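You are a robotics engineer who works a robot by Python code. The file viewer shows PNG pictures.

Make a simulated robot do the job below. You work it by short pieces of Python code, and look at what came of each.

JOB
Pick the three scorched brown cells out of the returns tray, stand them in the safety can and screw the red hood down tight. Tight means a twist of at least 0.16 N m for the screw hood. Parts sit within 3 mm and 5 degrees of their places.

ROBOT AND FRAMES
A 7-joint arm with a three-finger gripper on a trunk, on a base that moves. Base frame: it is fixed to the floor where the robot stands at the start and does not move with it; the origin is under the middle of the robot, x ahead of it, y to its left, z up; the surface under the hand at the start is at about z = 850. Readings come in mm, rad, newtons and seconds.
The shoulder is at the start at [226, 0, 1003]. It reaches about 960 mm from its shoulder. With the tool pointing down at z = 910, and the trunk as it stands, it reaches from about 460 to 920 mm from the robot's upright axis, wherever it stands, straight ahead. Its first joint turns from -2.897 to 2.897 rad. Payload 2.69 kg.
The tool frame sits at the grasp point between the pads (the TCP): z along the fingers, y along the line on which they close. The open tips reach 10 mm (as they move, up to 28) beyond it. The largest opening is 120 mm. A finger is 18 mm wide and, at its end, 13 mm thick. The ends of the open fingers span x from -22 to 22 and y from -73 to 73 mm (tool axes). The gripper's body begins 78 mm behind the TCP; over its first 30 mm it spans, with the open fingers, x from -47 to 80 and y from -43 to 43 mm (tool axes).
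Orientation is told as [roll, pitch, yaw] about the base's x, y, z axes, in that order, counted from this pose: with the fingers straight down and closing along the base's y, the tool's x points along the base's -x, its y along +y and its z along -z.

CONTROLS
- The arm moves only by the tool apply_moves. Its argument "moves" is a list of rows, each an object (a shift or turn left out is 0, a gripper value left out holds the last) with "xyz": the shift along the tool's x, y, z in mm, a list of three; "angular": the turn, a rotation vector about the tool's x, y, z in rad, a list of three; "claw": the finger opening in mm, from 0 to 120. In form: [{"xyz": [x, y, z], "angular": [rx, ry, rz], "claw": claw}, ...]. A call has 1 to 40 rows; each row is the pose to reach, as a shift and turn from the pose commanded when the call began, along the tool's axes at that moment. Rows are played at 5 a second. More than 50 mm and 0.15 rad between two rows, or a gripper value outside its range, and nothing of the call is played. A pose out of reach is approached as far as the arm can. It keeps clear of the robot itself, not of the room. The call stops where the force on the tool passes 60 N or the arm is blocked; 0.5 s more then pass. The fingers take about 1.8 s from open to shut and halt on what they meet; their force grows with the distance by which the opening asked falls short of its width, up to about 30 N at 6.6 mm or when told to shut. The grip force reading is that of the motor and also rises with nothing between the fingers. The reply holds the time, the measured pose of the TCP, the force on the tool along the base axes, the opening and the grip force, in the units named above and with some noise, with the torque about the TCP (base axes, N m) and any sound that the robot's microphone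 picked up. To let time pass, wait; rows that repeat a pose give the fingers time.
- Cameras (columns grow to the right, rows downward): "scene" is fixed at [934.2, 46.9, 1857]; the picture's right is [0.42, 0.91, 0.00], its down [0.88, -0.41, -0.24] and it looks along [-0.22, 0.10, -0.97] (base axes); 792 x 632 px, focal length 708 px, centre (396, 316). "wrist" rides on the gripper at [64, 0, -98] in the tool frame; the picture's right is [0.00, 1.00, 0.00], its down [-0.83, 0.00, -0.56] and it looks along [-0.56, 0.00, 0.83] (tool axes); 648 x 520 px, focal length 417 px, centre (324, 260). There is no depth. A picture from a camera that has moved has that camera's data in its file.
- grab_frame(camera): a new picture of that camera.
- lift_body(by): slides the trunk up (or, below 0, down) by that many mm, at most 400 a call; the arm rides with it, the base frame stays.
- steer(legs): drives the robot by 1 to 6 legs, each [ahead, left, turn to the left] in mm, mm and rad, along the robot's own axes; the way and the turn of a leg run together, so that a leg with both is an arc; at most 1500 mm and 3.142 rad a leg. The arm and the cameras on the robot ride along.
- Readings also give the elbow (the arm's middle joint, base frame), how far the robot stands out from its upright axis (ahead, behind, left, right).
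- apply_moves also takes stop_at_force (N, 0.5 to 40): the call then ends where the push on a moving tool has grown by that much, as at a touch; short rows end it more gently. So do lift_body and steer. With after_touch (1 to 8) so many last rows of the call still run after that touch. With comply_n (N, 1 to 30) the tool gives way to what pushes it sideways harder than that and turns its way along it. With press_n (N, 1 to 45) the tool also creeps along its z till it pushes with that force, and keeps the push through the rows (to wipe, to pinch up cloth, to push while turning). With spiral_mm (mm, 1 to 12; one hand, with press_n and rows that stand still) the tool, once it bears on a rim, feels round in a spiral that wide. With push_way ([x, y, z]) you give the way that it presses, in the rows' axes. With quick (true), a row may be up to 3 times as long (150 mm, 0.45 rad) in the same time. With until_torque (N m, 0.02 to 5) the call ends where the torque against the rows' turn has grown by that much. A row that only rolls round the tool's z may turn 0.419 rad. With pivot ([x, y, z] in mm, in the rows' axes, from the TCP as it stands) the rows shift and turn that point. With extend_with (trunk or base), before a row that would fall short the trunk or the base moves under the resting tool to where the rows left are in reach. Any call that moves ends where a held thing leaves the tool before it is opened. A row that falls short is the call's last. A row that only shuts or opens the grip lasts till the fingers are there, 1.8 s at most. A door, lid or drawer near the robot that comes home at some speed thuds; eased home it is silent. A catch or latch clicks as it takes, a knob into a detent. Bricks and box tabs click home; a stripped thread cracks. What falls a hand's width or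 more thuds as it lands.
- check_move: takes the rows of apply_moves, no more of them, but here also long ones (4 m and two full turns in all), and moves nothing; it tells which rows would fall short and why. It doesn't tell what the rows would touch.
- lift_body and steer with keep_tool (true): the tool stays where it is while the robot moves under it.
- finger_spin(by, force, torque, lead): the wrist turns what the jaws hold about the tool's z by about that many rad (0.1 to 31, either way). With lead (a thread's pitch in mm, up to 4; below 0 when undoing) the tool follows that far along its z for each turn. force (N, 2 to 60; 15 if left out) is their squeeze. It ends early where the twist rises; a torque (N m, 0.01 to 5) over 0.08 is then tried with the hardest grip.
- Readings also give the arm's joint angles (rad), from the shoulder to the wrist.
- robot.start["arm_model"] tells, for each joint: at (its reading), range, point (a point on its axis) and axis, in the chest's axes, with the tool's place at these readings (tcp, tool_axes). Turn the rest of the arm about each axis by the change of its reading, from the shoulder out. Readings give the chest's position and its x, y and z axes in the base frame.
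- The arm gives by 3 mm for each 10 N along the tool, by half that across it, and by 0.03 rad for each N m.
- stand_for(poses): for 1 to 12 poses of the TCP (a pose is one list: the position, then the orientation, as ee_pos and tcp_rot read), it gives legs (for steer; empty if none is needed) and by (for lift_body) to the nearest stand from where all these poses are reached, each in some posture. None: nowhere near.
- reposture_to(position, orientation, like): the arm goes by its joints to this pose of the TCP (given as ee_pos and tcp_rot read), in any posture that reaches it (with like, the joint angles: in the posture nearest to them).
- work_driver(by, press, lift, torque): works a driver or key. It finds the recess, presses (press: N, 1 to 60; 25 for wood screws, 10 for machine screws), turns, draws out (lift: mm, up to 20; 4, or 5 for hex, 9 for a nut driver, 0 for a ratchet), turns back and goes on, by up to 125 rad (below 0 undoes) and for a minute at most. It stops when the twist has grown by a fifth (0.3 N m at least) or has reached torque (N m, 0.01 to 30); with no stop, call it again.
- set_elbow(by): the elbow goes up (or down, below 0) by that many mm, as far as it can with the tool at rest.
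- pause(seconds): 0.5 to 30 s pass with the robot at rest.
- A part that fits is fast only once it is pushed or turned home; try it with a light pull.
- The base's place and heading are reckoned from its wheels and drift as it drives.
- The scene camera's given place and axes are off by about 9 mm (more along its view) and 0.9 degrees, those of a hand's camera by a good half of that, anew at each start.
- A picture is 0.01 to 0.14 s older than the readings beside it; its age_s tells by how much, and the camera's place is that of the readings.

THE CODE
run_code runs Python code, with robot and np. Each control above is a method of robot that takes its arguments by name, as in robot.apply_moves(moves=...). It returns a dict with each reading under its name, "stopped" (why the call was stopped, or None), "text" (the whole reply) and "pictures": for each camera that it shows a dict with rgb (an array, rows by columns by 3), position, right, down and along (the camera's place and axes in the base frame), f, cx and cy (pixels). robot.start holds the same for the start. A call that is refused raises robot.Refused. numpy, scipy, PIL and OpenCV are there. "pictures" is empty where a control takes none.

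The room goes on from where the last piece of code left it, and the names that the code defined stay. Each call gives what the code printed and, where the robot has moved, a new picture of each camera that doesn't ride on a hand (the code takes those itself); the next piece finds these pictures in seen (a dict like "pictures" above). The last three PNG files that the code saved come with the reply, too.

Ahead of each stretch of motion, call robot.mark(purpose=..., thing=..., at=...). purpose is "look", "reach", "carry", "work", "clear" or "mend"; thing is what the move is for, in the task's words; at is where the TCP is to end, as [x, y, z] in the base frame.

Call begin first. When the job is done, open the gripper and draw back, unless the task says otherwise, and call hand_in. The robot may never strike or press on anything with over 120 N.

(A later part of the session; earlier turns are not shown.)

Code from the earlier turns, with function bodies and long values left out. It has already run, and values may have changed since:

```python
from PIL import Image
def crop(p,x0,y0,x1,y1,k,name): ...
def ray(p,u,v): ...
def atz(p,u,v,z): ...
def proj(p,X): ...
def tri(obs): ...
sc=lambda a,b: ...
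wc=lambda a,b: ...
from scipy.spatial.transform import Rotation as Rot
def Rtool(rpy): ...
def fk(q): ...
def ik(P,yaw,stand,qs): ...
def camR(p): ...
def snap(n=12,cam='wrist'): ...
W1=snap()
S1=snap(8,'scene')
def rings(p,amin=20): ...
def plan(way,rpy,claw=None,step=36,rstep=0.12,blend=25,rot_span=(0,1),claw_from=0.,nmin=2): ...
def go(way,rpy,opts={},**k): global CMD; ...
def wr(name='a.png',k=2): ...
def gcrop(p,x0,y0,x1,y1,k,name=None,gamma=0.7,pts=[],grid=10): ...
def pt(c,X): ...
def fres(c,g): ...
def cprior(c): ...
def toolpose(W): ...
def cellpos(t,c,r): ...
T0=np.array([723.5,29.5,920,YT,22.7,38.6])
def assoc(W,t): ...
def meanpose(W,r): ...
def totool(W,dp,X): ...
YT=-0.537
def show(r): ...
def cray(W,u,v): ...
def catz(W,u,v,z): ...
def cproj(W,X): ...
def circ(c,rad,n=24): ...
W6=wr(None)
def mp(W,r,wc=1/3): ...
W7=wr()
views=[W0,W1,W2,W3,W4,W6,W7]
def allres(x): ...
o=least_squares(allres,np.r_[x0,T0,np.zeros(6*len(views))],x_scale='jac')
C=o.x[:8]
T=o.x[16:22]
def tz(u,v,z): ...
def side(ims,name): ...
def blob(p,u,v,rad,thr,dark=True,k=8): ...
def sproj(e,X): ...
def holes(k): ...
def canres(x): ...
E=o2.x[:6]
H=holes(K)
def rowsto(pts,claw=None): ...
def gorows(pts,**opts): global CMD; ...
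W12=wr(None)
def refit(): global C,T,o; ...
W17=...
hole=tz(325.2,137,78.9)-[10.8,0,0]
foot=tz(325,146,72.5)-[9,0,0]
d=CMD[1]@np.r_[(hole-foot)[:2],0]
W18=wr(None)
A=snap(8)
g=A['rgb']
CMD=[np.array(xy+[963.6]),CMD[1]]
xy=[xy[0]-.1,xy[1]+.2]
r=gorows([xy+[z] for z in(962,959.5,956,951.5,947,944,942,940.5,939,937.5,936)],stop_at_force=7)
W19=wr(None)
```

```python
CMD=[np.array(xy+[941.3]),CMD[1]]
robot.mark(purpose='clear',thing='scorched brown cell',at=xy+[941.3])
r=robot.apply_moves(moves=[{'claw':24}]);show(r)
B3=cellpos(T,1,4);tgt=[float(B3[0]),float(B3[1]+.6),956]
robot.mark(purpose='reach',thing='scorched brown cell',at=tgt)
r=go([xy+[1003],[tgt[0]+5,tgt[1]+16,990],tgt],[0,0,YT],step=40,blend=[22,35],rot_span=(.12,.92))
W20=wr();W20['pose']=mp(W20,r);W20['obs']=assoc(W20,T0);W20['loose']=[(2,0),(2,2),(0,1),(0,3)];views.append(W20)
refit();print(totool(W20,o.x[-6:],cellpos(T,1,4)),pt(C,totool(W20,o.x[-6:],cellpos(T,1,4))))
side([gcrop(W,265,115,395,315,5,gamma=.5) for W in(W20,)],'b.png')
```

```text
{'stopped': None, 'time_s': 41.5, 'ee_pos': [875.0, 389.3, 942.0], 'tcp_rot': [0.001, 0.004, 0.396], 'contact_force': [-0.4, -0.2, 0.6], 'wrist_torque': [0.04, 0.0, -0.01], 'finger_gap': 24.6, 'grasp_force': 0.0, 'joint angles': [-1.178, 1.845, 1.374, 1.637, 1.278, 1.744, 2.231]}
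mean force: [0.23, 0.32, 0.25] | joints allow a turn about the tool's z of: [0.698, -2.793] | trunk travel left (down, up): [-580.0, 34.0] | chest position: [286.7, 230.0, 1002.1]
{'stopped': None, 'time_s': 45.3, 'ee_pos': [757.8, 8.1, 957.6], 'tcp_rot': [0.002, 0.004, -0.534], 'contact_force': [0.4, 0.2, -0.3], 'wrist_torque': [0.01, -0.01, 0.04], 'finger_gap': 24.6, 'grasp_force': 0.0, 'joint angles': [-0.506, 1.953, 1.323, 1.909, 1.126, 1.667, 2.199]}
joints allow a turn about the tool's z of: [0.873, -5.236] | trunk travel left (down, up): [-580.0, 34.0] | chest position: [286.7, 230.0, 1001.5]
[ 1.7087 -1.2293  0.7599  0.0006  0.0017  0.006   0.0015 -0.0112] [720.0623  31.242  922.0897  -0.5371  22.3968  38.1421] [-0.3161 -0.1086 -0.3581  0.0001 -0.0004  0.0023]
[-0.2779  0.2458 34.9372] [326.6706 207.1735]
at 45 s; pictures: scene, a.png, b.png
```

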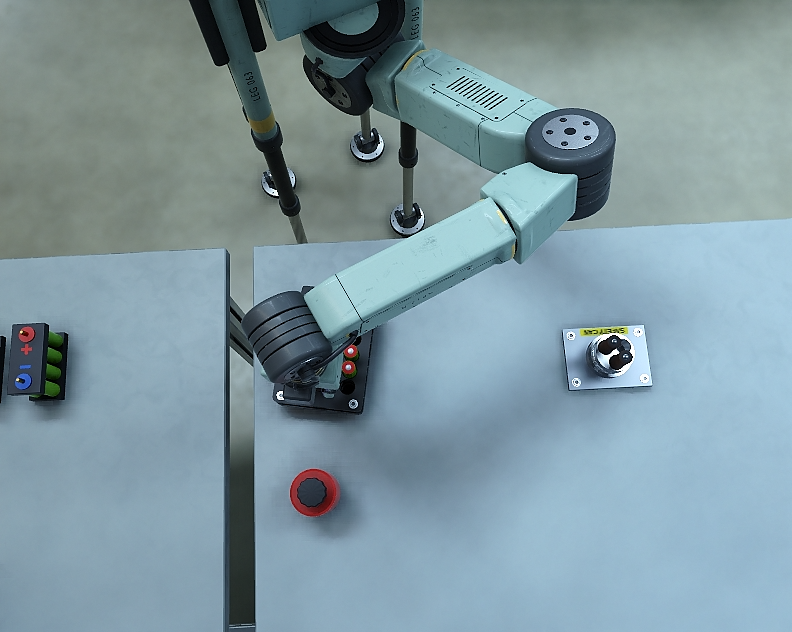

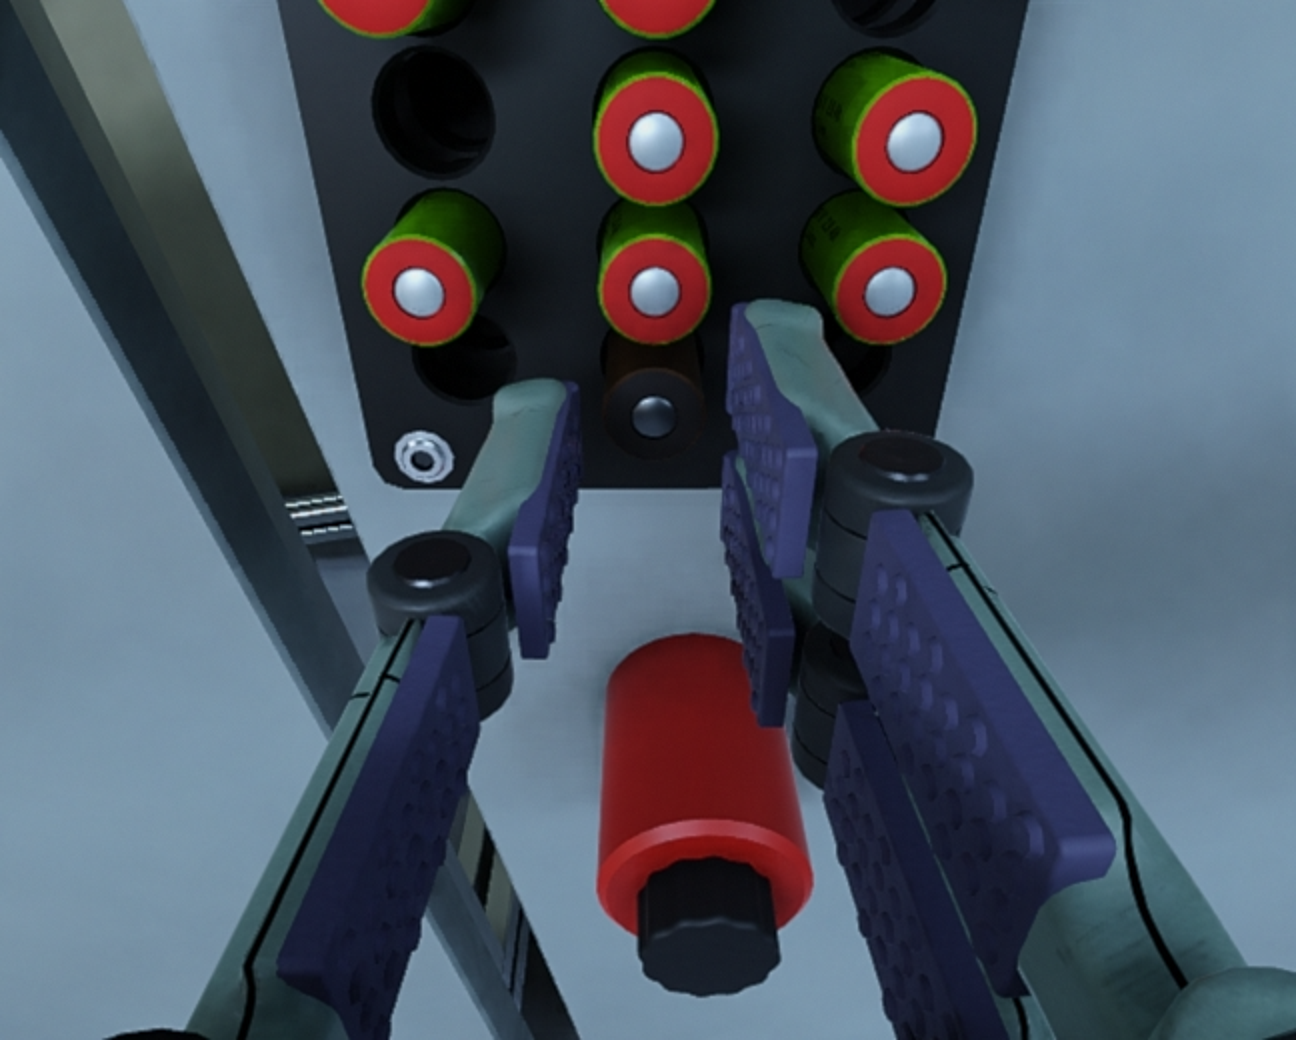

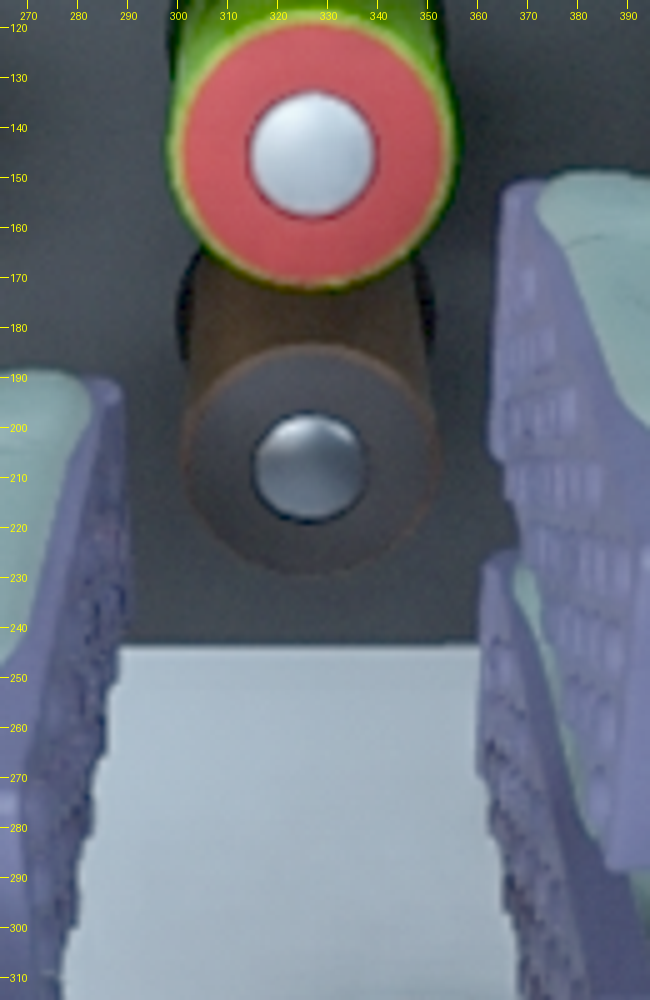

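```python
xy=[float(CMD[0][0]+.85),float(CMD[0][1]+.1)]
robot.mark(purpose='reach',thing='scorched brown cell',at=xy+[936])
r=gorows([xy+[z] for z in(952,946,940,936)],stop_at_force=6)
if not r['stopped']:
    r=robot.apply_moves(moves=[{'claw':0}]);show(r)
    W21=wr(None)
    robot.mark(purpose='carry',thing='scorched brown cell',at=xy+[958])
    r=go([xy+[958]],[0,0,YT],nmin=4)
    W22=wr(None)
    side([gcrop(W,265,115,395,335,5,gamma=.5) for W in(W21,W22)],'b.png')
    print([blob(W,328,237,18,30,False) for W in(W21,W22)])
```

```text
{'stopped': None, 'time_s': 46.6, 'ee_pos': [758.7, 8.1, 936.1], 'tcp_rot': [0.002, 0.004, -0.541], 'contact_force': [-1.0, 0.1, -0.1], 'wrist_torque': [0.0, -0.01, 0.01], 'finger_gap': 24.6, 'grasp_force': 0.0, 'joint angles': [-0.508, 1.927, 1.353, 1.934, 1.159, 1.641, 2.201]}
joints allow a turn about the tool's z of: [0.873, -5.236] | trunk travel left (down, up): [-580.0, 34.0] | chest position: [286.7, 230.0, 1001.5]
{'stopped': None, 'time_s': 47.4, 'ee_pos': [758.7, 7.8, 936.0], 'tcp_rot': [0.002, 0.003, -0.544], 'contact_force': [0.1, -0.3, -0.2], 'wrist_torque': [-0.04, 0.02, -0.04], 'finger_gap': 17.4, 'grasp_force': 30.0, 'joint angles': [-0.508, 1.927, 1.353, 1.934, 1.159, 1.641, 2.201]}
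mean force: [-0.16, -0.34, 0.03] | joints allow a turn about the tool's z of: [0.873, -5.236] | trunk travel left (down, up): [-580.0, 34.0] | chest position: [286.7, 230.0, 1001.5]
{'stopped': None, 'time_s': 48.5, 'ee_pos': [759.1, 8.6, 957.8], 'tcp_rot': [0.002, 0.003, -0.544], 'contact_force': [0.9, -0.3, -1.2], 'wrist_torque': [0.02, -0.02, 0.0], 'finger_gap': 17.4, 'grasp_force': 29.7, 'joint angles': [-0.506, 1.95, 1.318, 1.906, 1.127, 1.674, 2.21]}
joints allow a turn about the tool's z of: [0.873, -5.236] | trunk travel left (down, up): [-580.0, 34.0] | chest position: [286.7, 230.0, 1001.5]
[array([327.7039, 232.5879,  21.4794,  22.9452]), array([327.3582, 232.5339,  19.5139,  23.5512])]
at 49 s; pictures: scene, b.png
```

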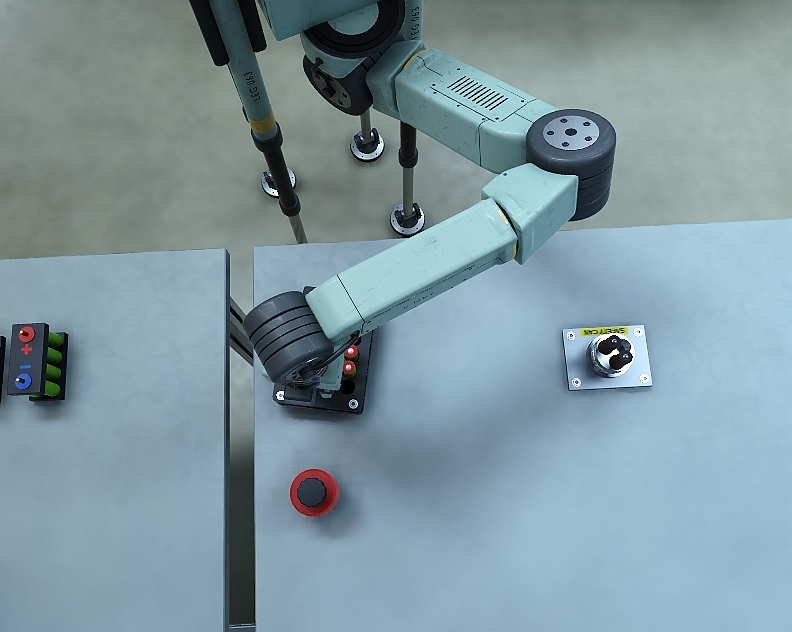

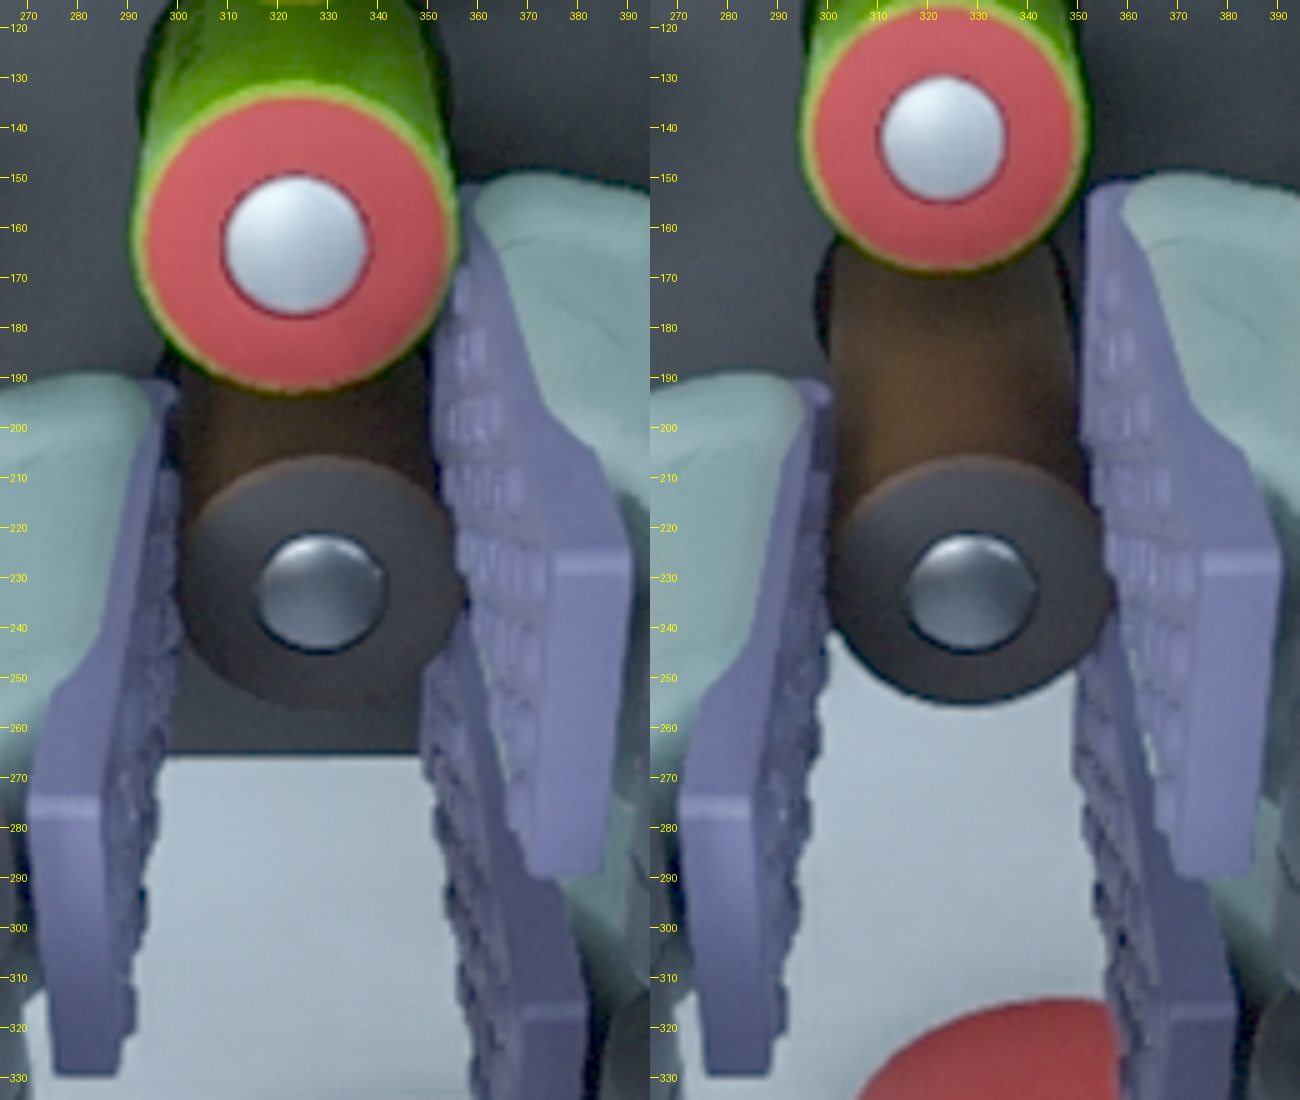

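```python
tgt=[883.0,414.2,974]
way=[xy+[1036],[883.0,414.5,1042],tgt]
kw=dict(step=30,blend=[24,22],rot_span=(0.15,0.85))
rows,_=plan(way,[0,0,0.16],**kw)
ck=robot.check_move(moves=rows)['text'];print(len(rows),ck)
if 'every row' in ck:
    robot.mark(purpose='carry',thing='scorched brown cell',at=tgt)
    r=go(way,[0,0,0.16],**kw)
    W23=wr();W23['pose']=mp(W23,r);print(W23['pose'])
    W23['rgb']=snap(6)['rgb']
    gcrop(W23,275,115,385,265,7,'b.png',gamma=.5,pts=np.vstack([cproj(W23,circ(h,10.7)) for h in H[1:2]]))
    print([cproj(W23,h) for h in H])
```

```text
27 every row is in reach
{'stopped': None, 'time_s': 54.3, 'ee_pos': [882.7, 413.1, 973.7], 'tcp_rot': [0.0, 0.001, 0.159], 'contact_force': [0.0, 0.4, 0.2], 'wrist_torque': [0.01, 0.0, 0.0], 'finger_gap': 17.4, 'grasp_force': 30.4, 'joint angles': [-1.159, 1.855, 1.323, 1.524, 1.29, 1.822, 2.543]}
joints allow a turn about the tool's z of: [0.349, -2.967] | trunk travel left (down, up): [-580.0, 34.0] | chest position: [286.6, 230.1, 1001.2]
(array([883.7219, 413.4014, 973.9206]), array([[-0.9871, -0.1601,  0.0006],
       [-0.1601,  0.9871,  0.0012],
       [-0.0008,  0.0011, -1.    ]]))
[array([273.215 , 129.6781]), array([323.8623, 157.8658]), array([276.7603, 184.1761])]
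at 54 s; pictures: scene, a.png, b.png
```

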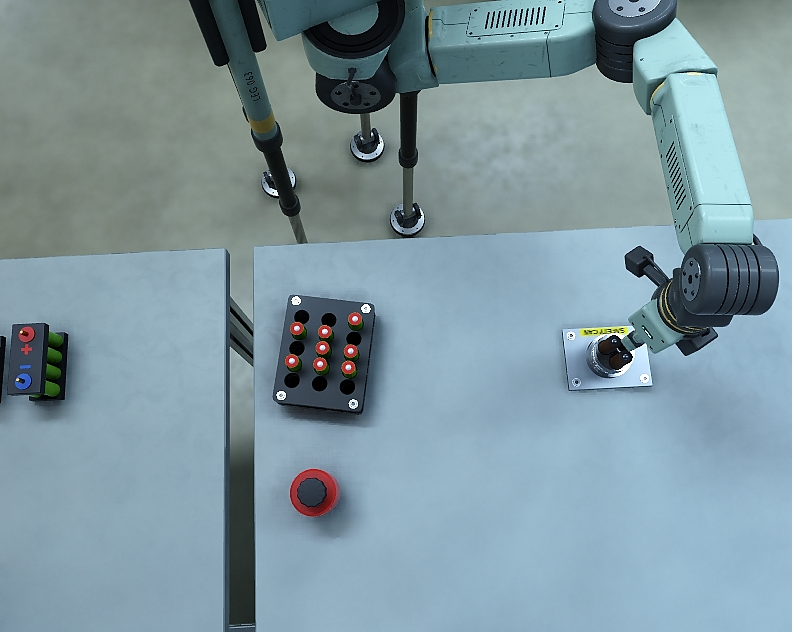

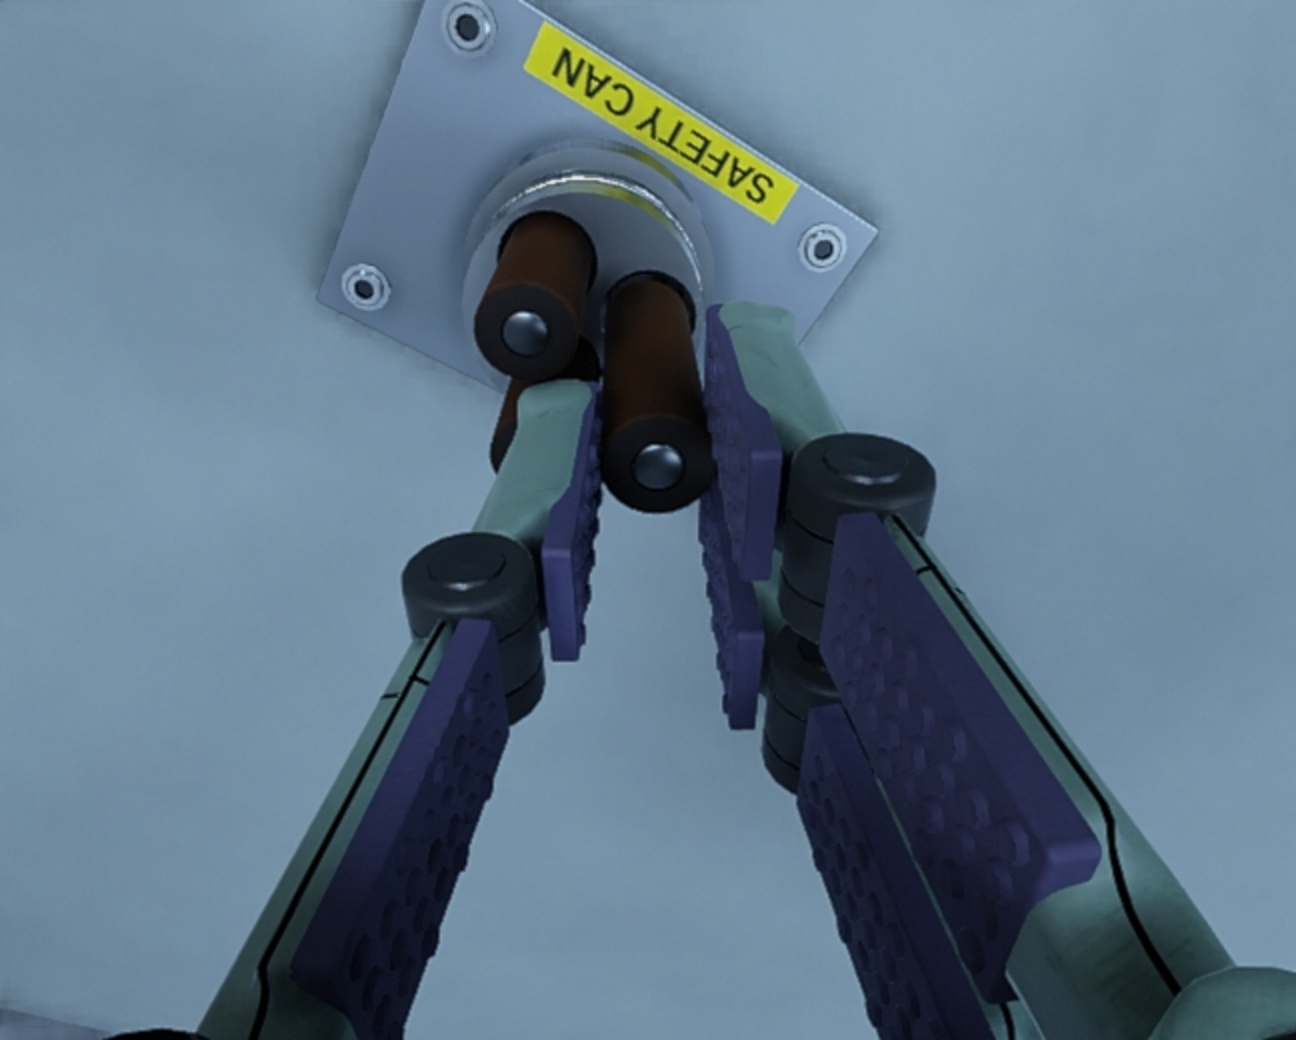

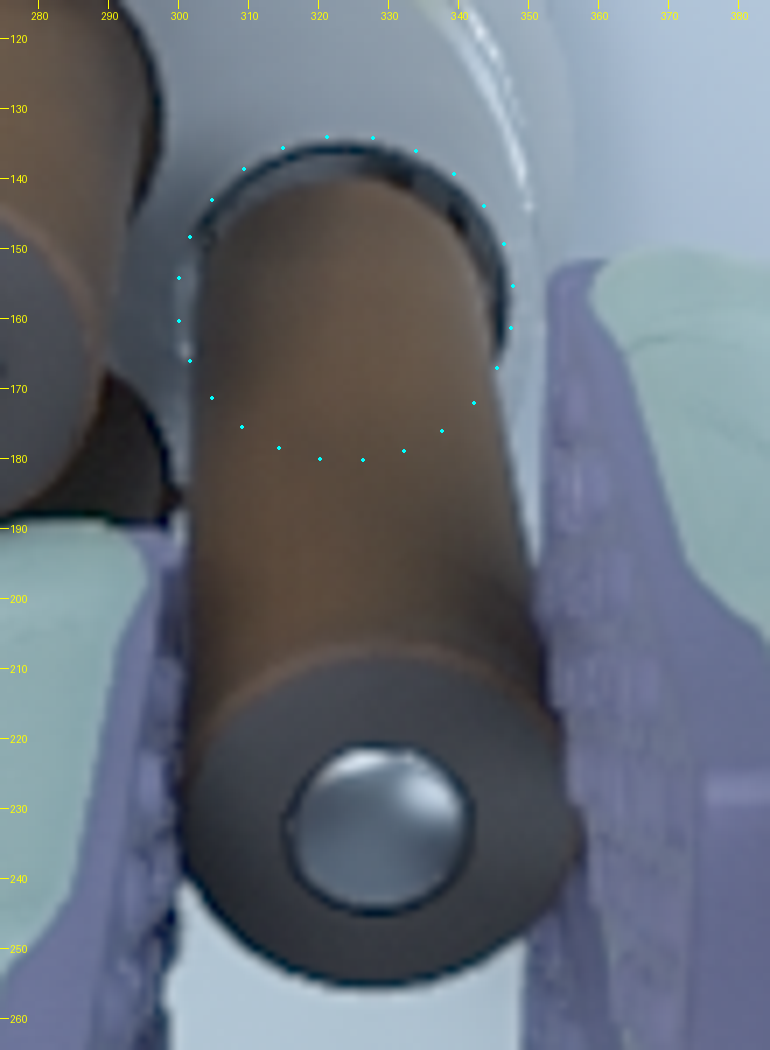

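```python
hole=tz(323.6,134.5,81.3)-[10.7,0,0];foot=tz(323.4,139.8,78.3)-[8.9,0,0];print(hole,foot,tz(328,205.5,15),tz(328,256,15))
d=CMD[1]@np.r_[(hole-foot)[:2],0];print(d)
xy=[float(x) for x in (CMD[0]+d)[:2]]
robot.mark(purpose='carry',thing='scorched brown cell',at=xy+[962])
r=gorows([xy+[z] for z in(972.5,970.5,968.5,966,963.8,962.2)],stop_at_force=7)
W24=wr(None);W24['pose']=mp(W24,r);print(W24['pose'])
gcrop(W24,225,105,405,285,6,'b.png',gamma=.5)
```

```text
[ 0.4598 -0.5569 81.3   ] [ 0.9189 -0.662  78.3   ] [10.225   0.4187 15.    ] [-7.7255  0.4526 15.    ]
[0.4366 0.1769 0.    ]
{'stopped': None, 'time_s': 56.0, 'ee_pos': [884.2, 413.6, 962.5], 'tcp_rot': [0.0, 0.001, 0.161], 'contact_force': [-0.6, 0.4, 0.5], 'wrist_torque': [0.0, 0.01, 0.0], 'finger_gap': 17.4, 'grasp_force': 29.7, 'joint angles': [-1.164, 1.84, 1.335, 1.541, 1.304, 1.806, 2.538]}
joints allow a turn about the tool's z of: [0.349, -3.142] | trunk travel left (down, up): [-580.0, 34.0] | chest position: [286.5, 230.1, 1001.3]
(array([884.0945, 413.7073, 962.8334]), array([[-0.9867, -0.1626,  0.0001],
       [-0.1626,  0.9867,  0.0009],
       [-0.0003,  0.0008, -1.    ]]))
at 56 s; pictures: scene, b.png
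```

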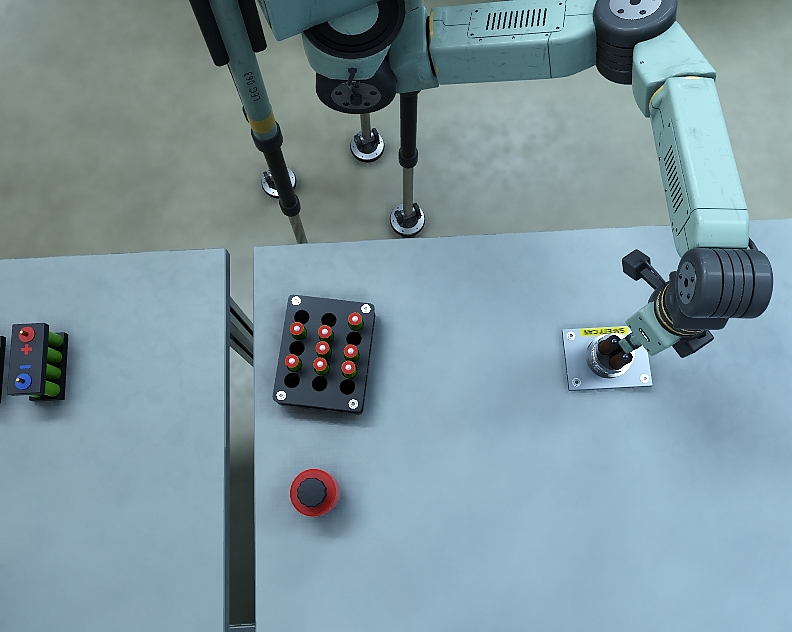

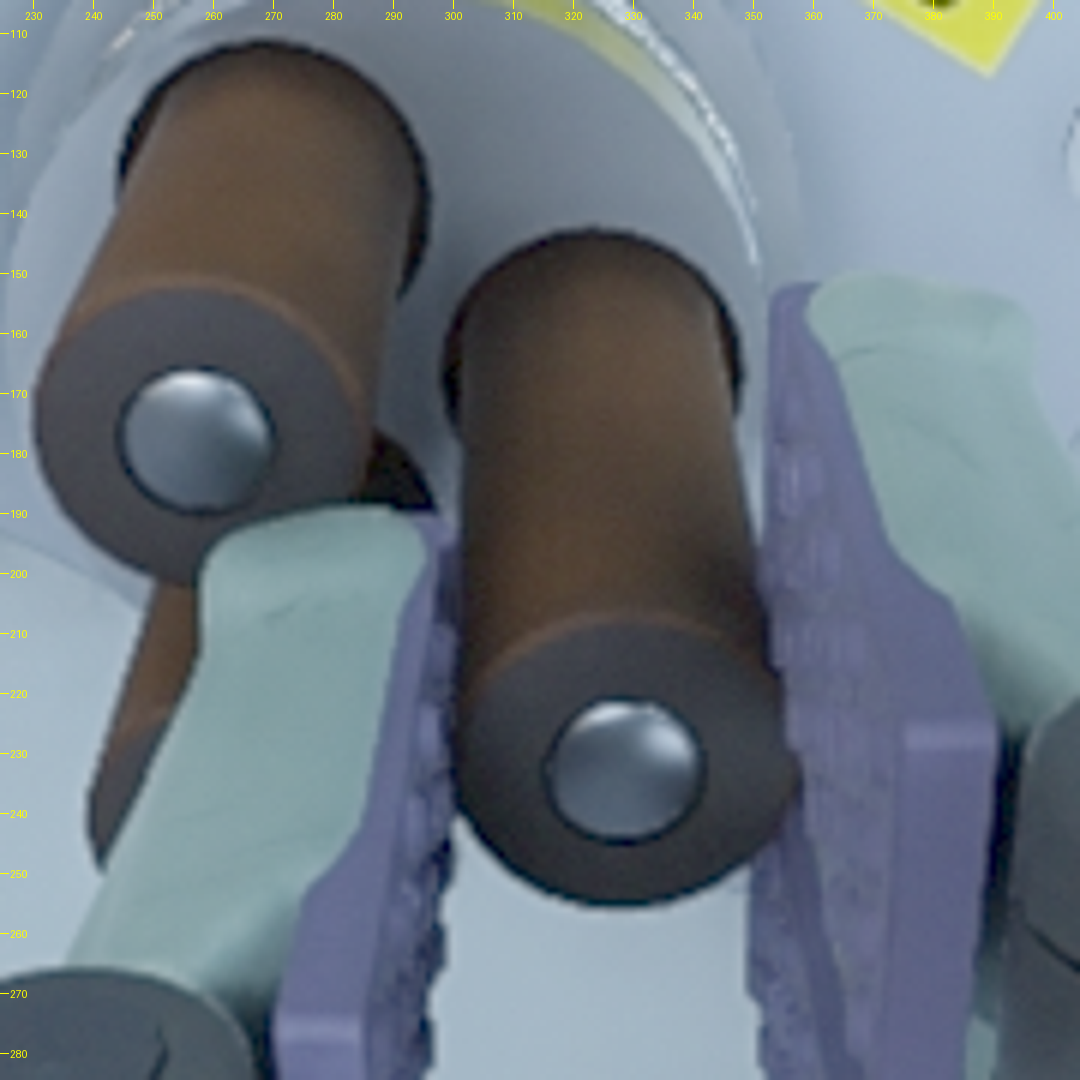

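```python
robot.mark(purpose='clear',thing='scorched brown cell',at=xy+[962.2])
r=robot.apply_moves(moves=[{'claw':22}]);show(r)
W25=wr(None);W25['pose']=mp(W25,r)
gcrop(W25,225,105,405,285,6,'b.png',gamma=.5,pts=np.vstack([cproj(W25,circ([h[0],h[1],933],8.9)) for h in H]))
# hood: silhouette fit
def hoodpts(hx,hy,R=30.5,zt=921,rk=19,zk=942): return np.vstack([circ([hx,hy,850.5],R,36),circ([hx,hy,zt],R,36),circ([hx,hy,zk],rk,24)])
for i,W in enumerate(views):
    dp=o.x[22+6*i:28+6*i];W['pose2']=(W['pose'][0]+dp[:3],W['pose'][1]@Rot.from_rotvec(dp[3:]).as_matrix())
V=lambda W:dict(W,pose=W['pose2'])
def ctri(obs):
    A=np.zeros((3,3));b=np.zeros(3)
    for oo,d in obs: M=np.eye(3)-np.outer(d,d);A+=M;b+=M@oo
    X=np.linalg.solve(A,b);return X,[round(float(np.linalg.norm(np.cross(d,X-oo))),2) for oo,d in obs]
def sray(u,v):
    d=camR(S1)@Rot.from_rotvec(E[3:]).as_matrix()@np.array([(u-395.5)/S1['f'],(v-315.5)/S1['f'],1]);return S1['position']+E[:3],d/np.linalg.norm(d)
KN,e=ctri([sray(311.3,491.8),cray(V(W20),354,477.5),cray(V(W1),187,409)]);print(KN,e)
side([gcrop(W20,280,300,430,510,4.5,pts=cproj(V(W20),hoodpts(*KN[:2],zk=KN[2]))),gcrop(W7,0,330,150,520,4.5,pts=cproj(V(W7),hoodpts(*KN[:2],zk=KN[2])))],'a.png')
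side([gcrop(W1,150,310,250,430,7,pts=cproj(V(W1),hoodpts(*KN[:2],zk=KN[2]))),gcrop(W6,0,285,140,430,5.5,pts=cproj(V(W6),hoodpts(*KN[:2],zk=KN[2])))],'c.png')
```

```text
{'stopped': None, 'time_s': 56.5, 'ee_pos': [884.2, 413.5, 962.8], 'tcp_rot': [-0.002, 0.001, 0.161], 'contact_force': [0.5, -0.9, 1.5], 'wrist_torque': [0.02, 0.01, -0.01], 'finger_gap': 21.0, 'grasp_force': 0.0, 'joint angles': [-1.164, 1.84, 1.333, 1.541, 1.302, 1.806, 2.538]}
mean force: [0.32, 0.09, 0.77] | joints allow a turn about the tool's z of: [0.349, -3.142] | trunk travel left (down, up): [-580.0, 34.0] | chest position: [286.5, 230.1, 1001.3]
[889.1901 -52.7632 939.0591] [0.06, 0.34, 0.34]
at 57 s; pictures: scene, b.png, a.png, c.png
```

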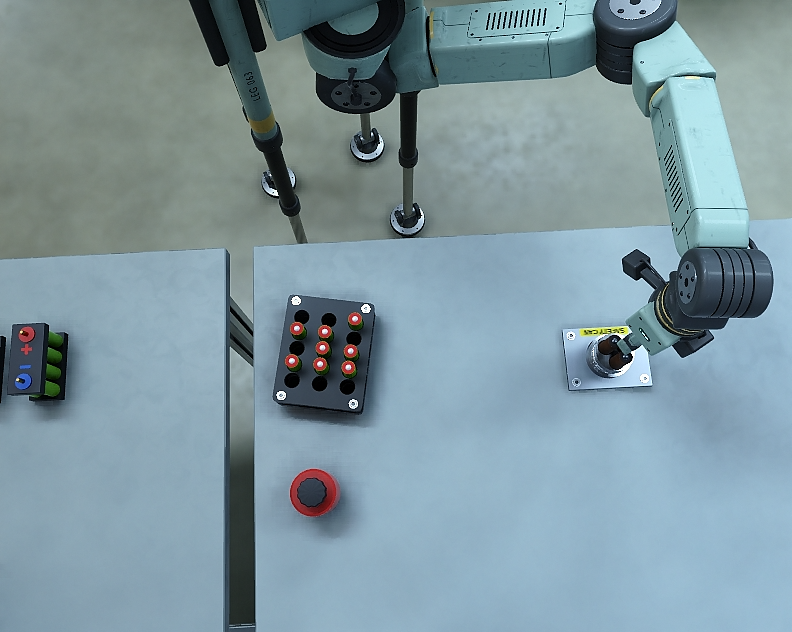

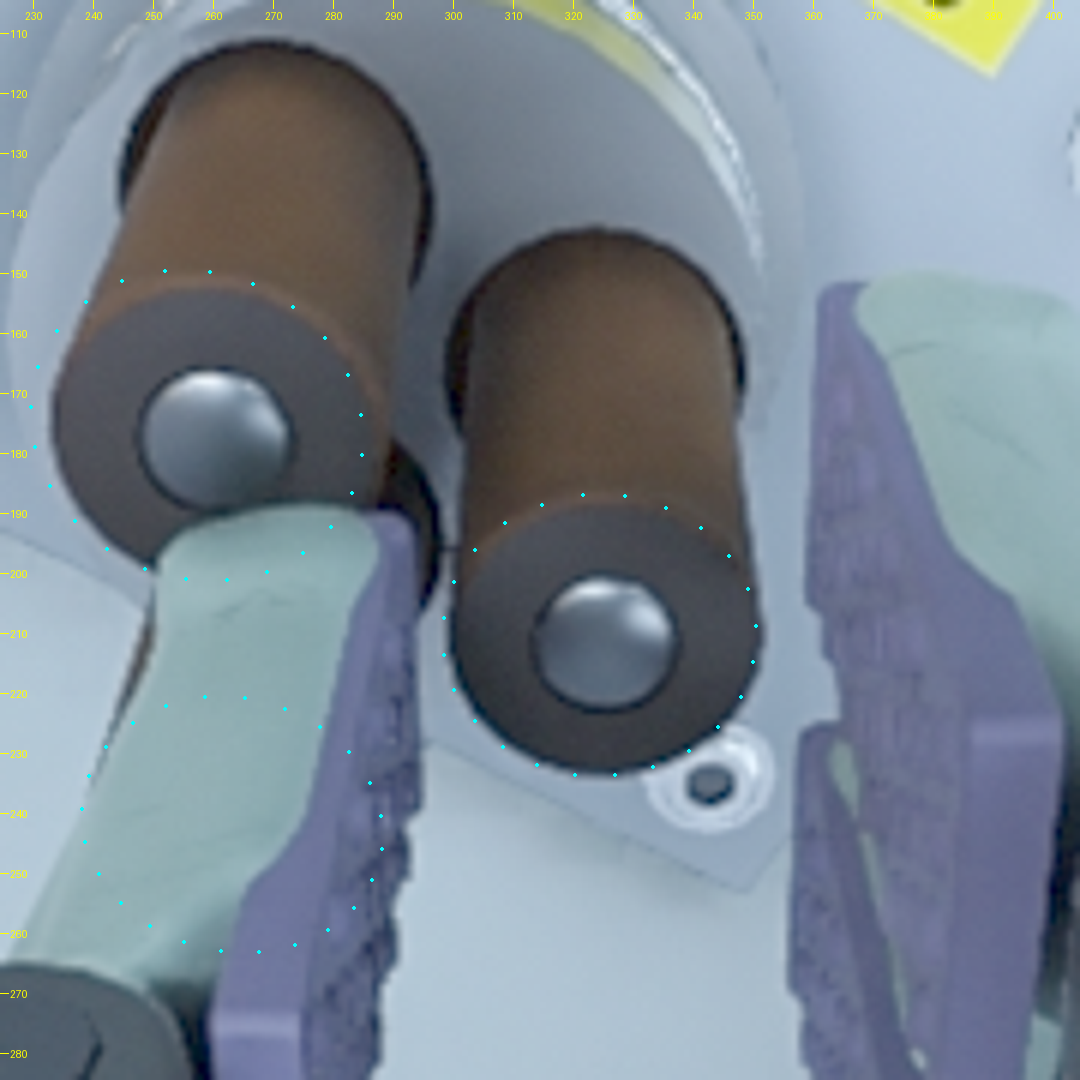

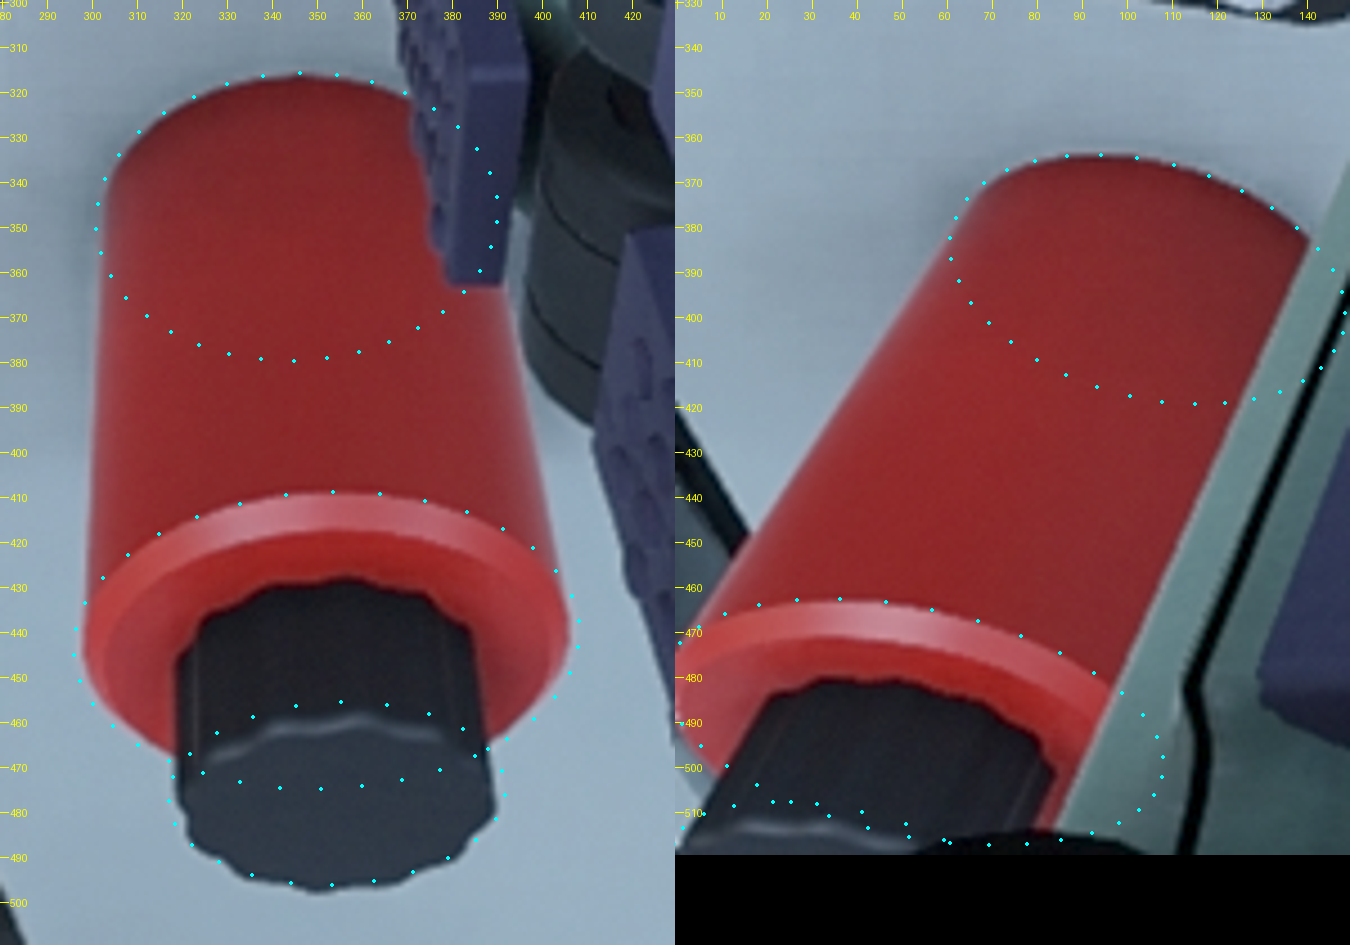

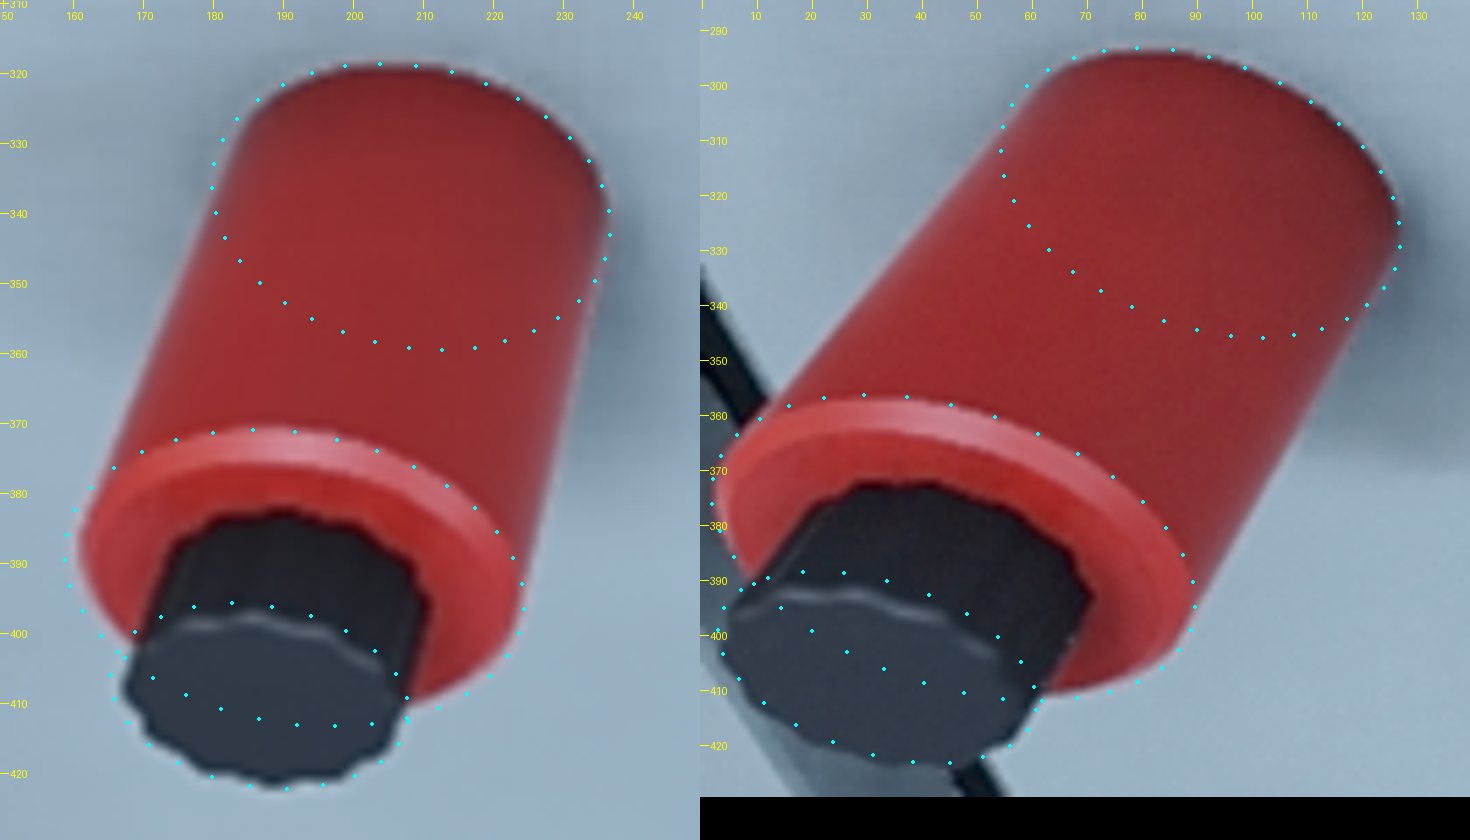

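```python
from scipy.ndimage import map_coordinates
def ortho(W,pr,c,z,half=24,res=0.08):
    g=np.arange(-half,half,res);X,Y=np.meshgrid(g,-g)
    uv=pr(np.c_[X.ravel()+c[0],Y.ravel()+c[1],np.full(X.size,z)])
    im=np.stack([map_coordinates(np.asarray(W['rgb'],float)[...,k],[uv[:,1],uv[:,0]],order=3) for k in range(3)],-1).reshape(len(g),len(g),3)
    return np.clip(im,0,255)
a=ortho(S1,lambda X:sproj(E,X),KN,940.5);b=ortho(W20,lambda X:cproj(V(W20),X),KN,940.5)
Image.fromarray((255*(np.hstack([a,b])/255)**.6).astype(np.uint8)).save('a.png')
th=np.arange(360)*np.pi/180;rr=np.arange(15,21,.1)
prof=np.array([(map_coordinates(a[...,0],[300-rr*np.sin(t)/.08,300+rr*np.cos(t)/.08],order=1)<75).sum()*.1+15 for t in th])
F=np.fft.rfft(prof)/180;print(prof.mean(),[(n,round(abs(F[n]),2),round(np.degrees(-np.angle(F[n])/n),1)) for n in range(8,16)])
```

```text
18.48 [(8, np.float64(0.07), np.float64(3.5)), (9, np.float64(0.05), np.float64(-0.8)), (10, np.float64(0.14), np.float64(-1.4)), (11, np.float64(0.2), np.float64(4.7)), (12, np.float64(0.36), np.float64(-6.4)), (13, np.float64(0.03), np.float64(-8.0)), (14, np.float64(0.2), np.float64(4.7)), (15, np.float64(0.02), np.float64(8.3))]
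at 57 s; pictures: a.png
```

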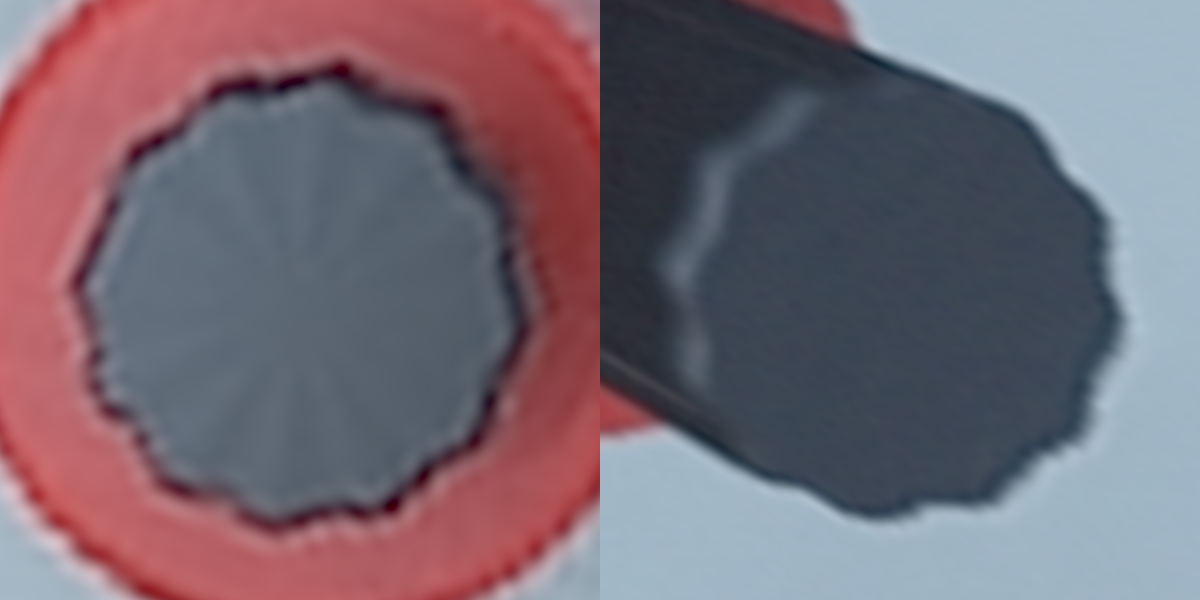

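```python
tgt=[889.2,-52.0,976]
way=[xy+[1003],[889.2,-42,1003],tgt]
kw=dict(step=40,blend=[24,30],rot_span=(0.08,0.92),claw=50,claw_from=0.1)
rows,_=plan(way,[0,0,0.674],**kw)
ck=robot.check_move(moves=rows)['text'];print(len(rows),ck)
if 'every row' in ck:
    robot.mark(purpose='reach',thing='red hood',at=tgt)
    r=go(way,[0,0,0.674],**kw)
    W26=wr();W26['pose']=mp(W26,r);print(W26['pose'])
    gcrop(W26,235,65,415,265,5,'b.png',pts=cproj(W26,hoodpts(889.0,-52.7,30,920,18.3,940.5)))
```

```text
19 every row is in reach
{'stopped': None, 'time_s': 60.9, 'ee_pos': [889.9, -54.6, 976.8], 'tcp_rot': [0.004, 0.002, 0.675], 'contact_force': [-0.7, 0.0, -0.6], 'wrist_torque': [0.02, -0.03, -0.01], 'finger_gap': 50.2, 'grasp_force': 0.2, 'joint angles': [-0.192, 1.97, 1.515, 1.307, 1.194, 1.726, 1.309]}
joints allow a turn about the tool's z of: [1.745, -4.363] | trunk travel left (down, up): [-580.0, 34.0] | chest position: [285.5, 230.4, 1002.9]
(array([889.8959, -53.733 , 976.1696]), array([[-0.7793, -0.6266, -0.0026],
       [-0.6266,  0.7793,  0.0029],
       [ 0.0002,  0.0039, -1.    ]]))
at 61 s; pictures: scene, a.png, b.png
```

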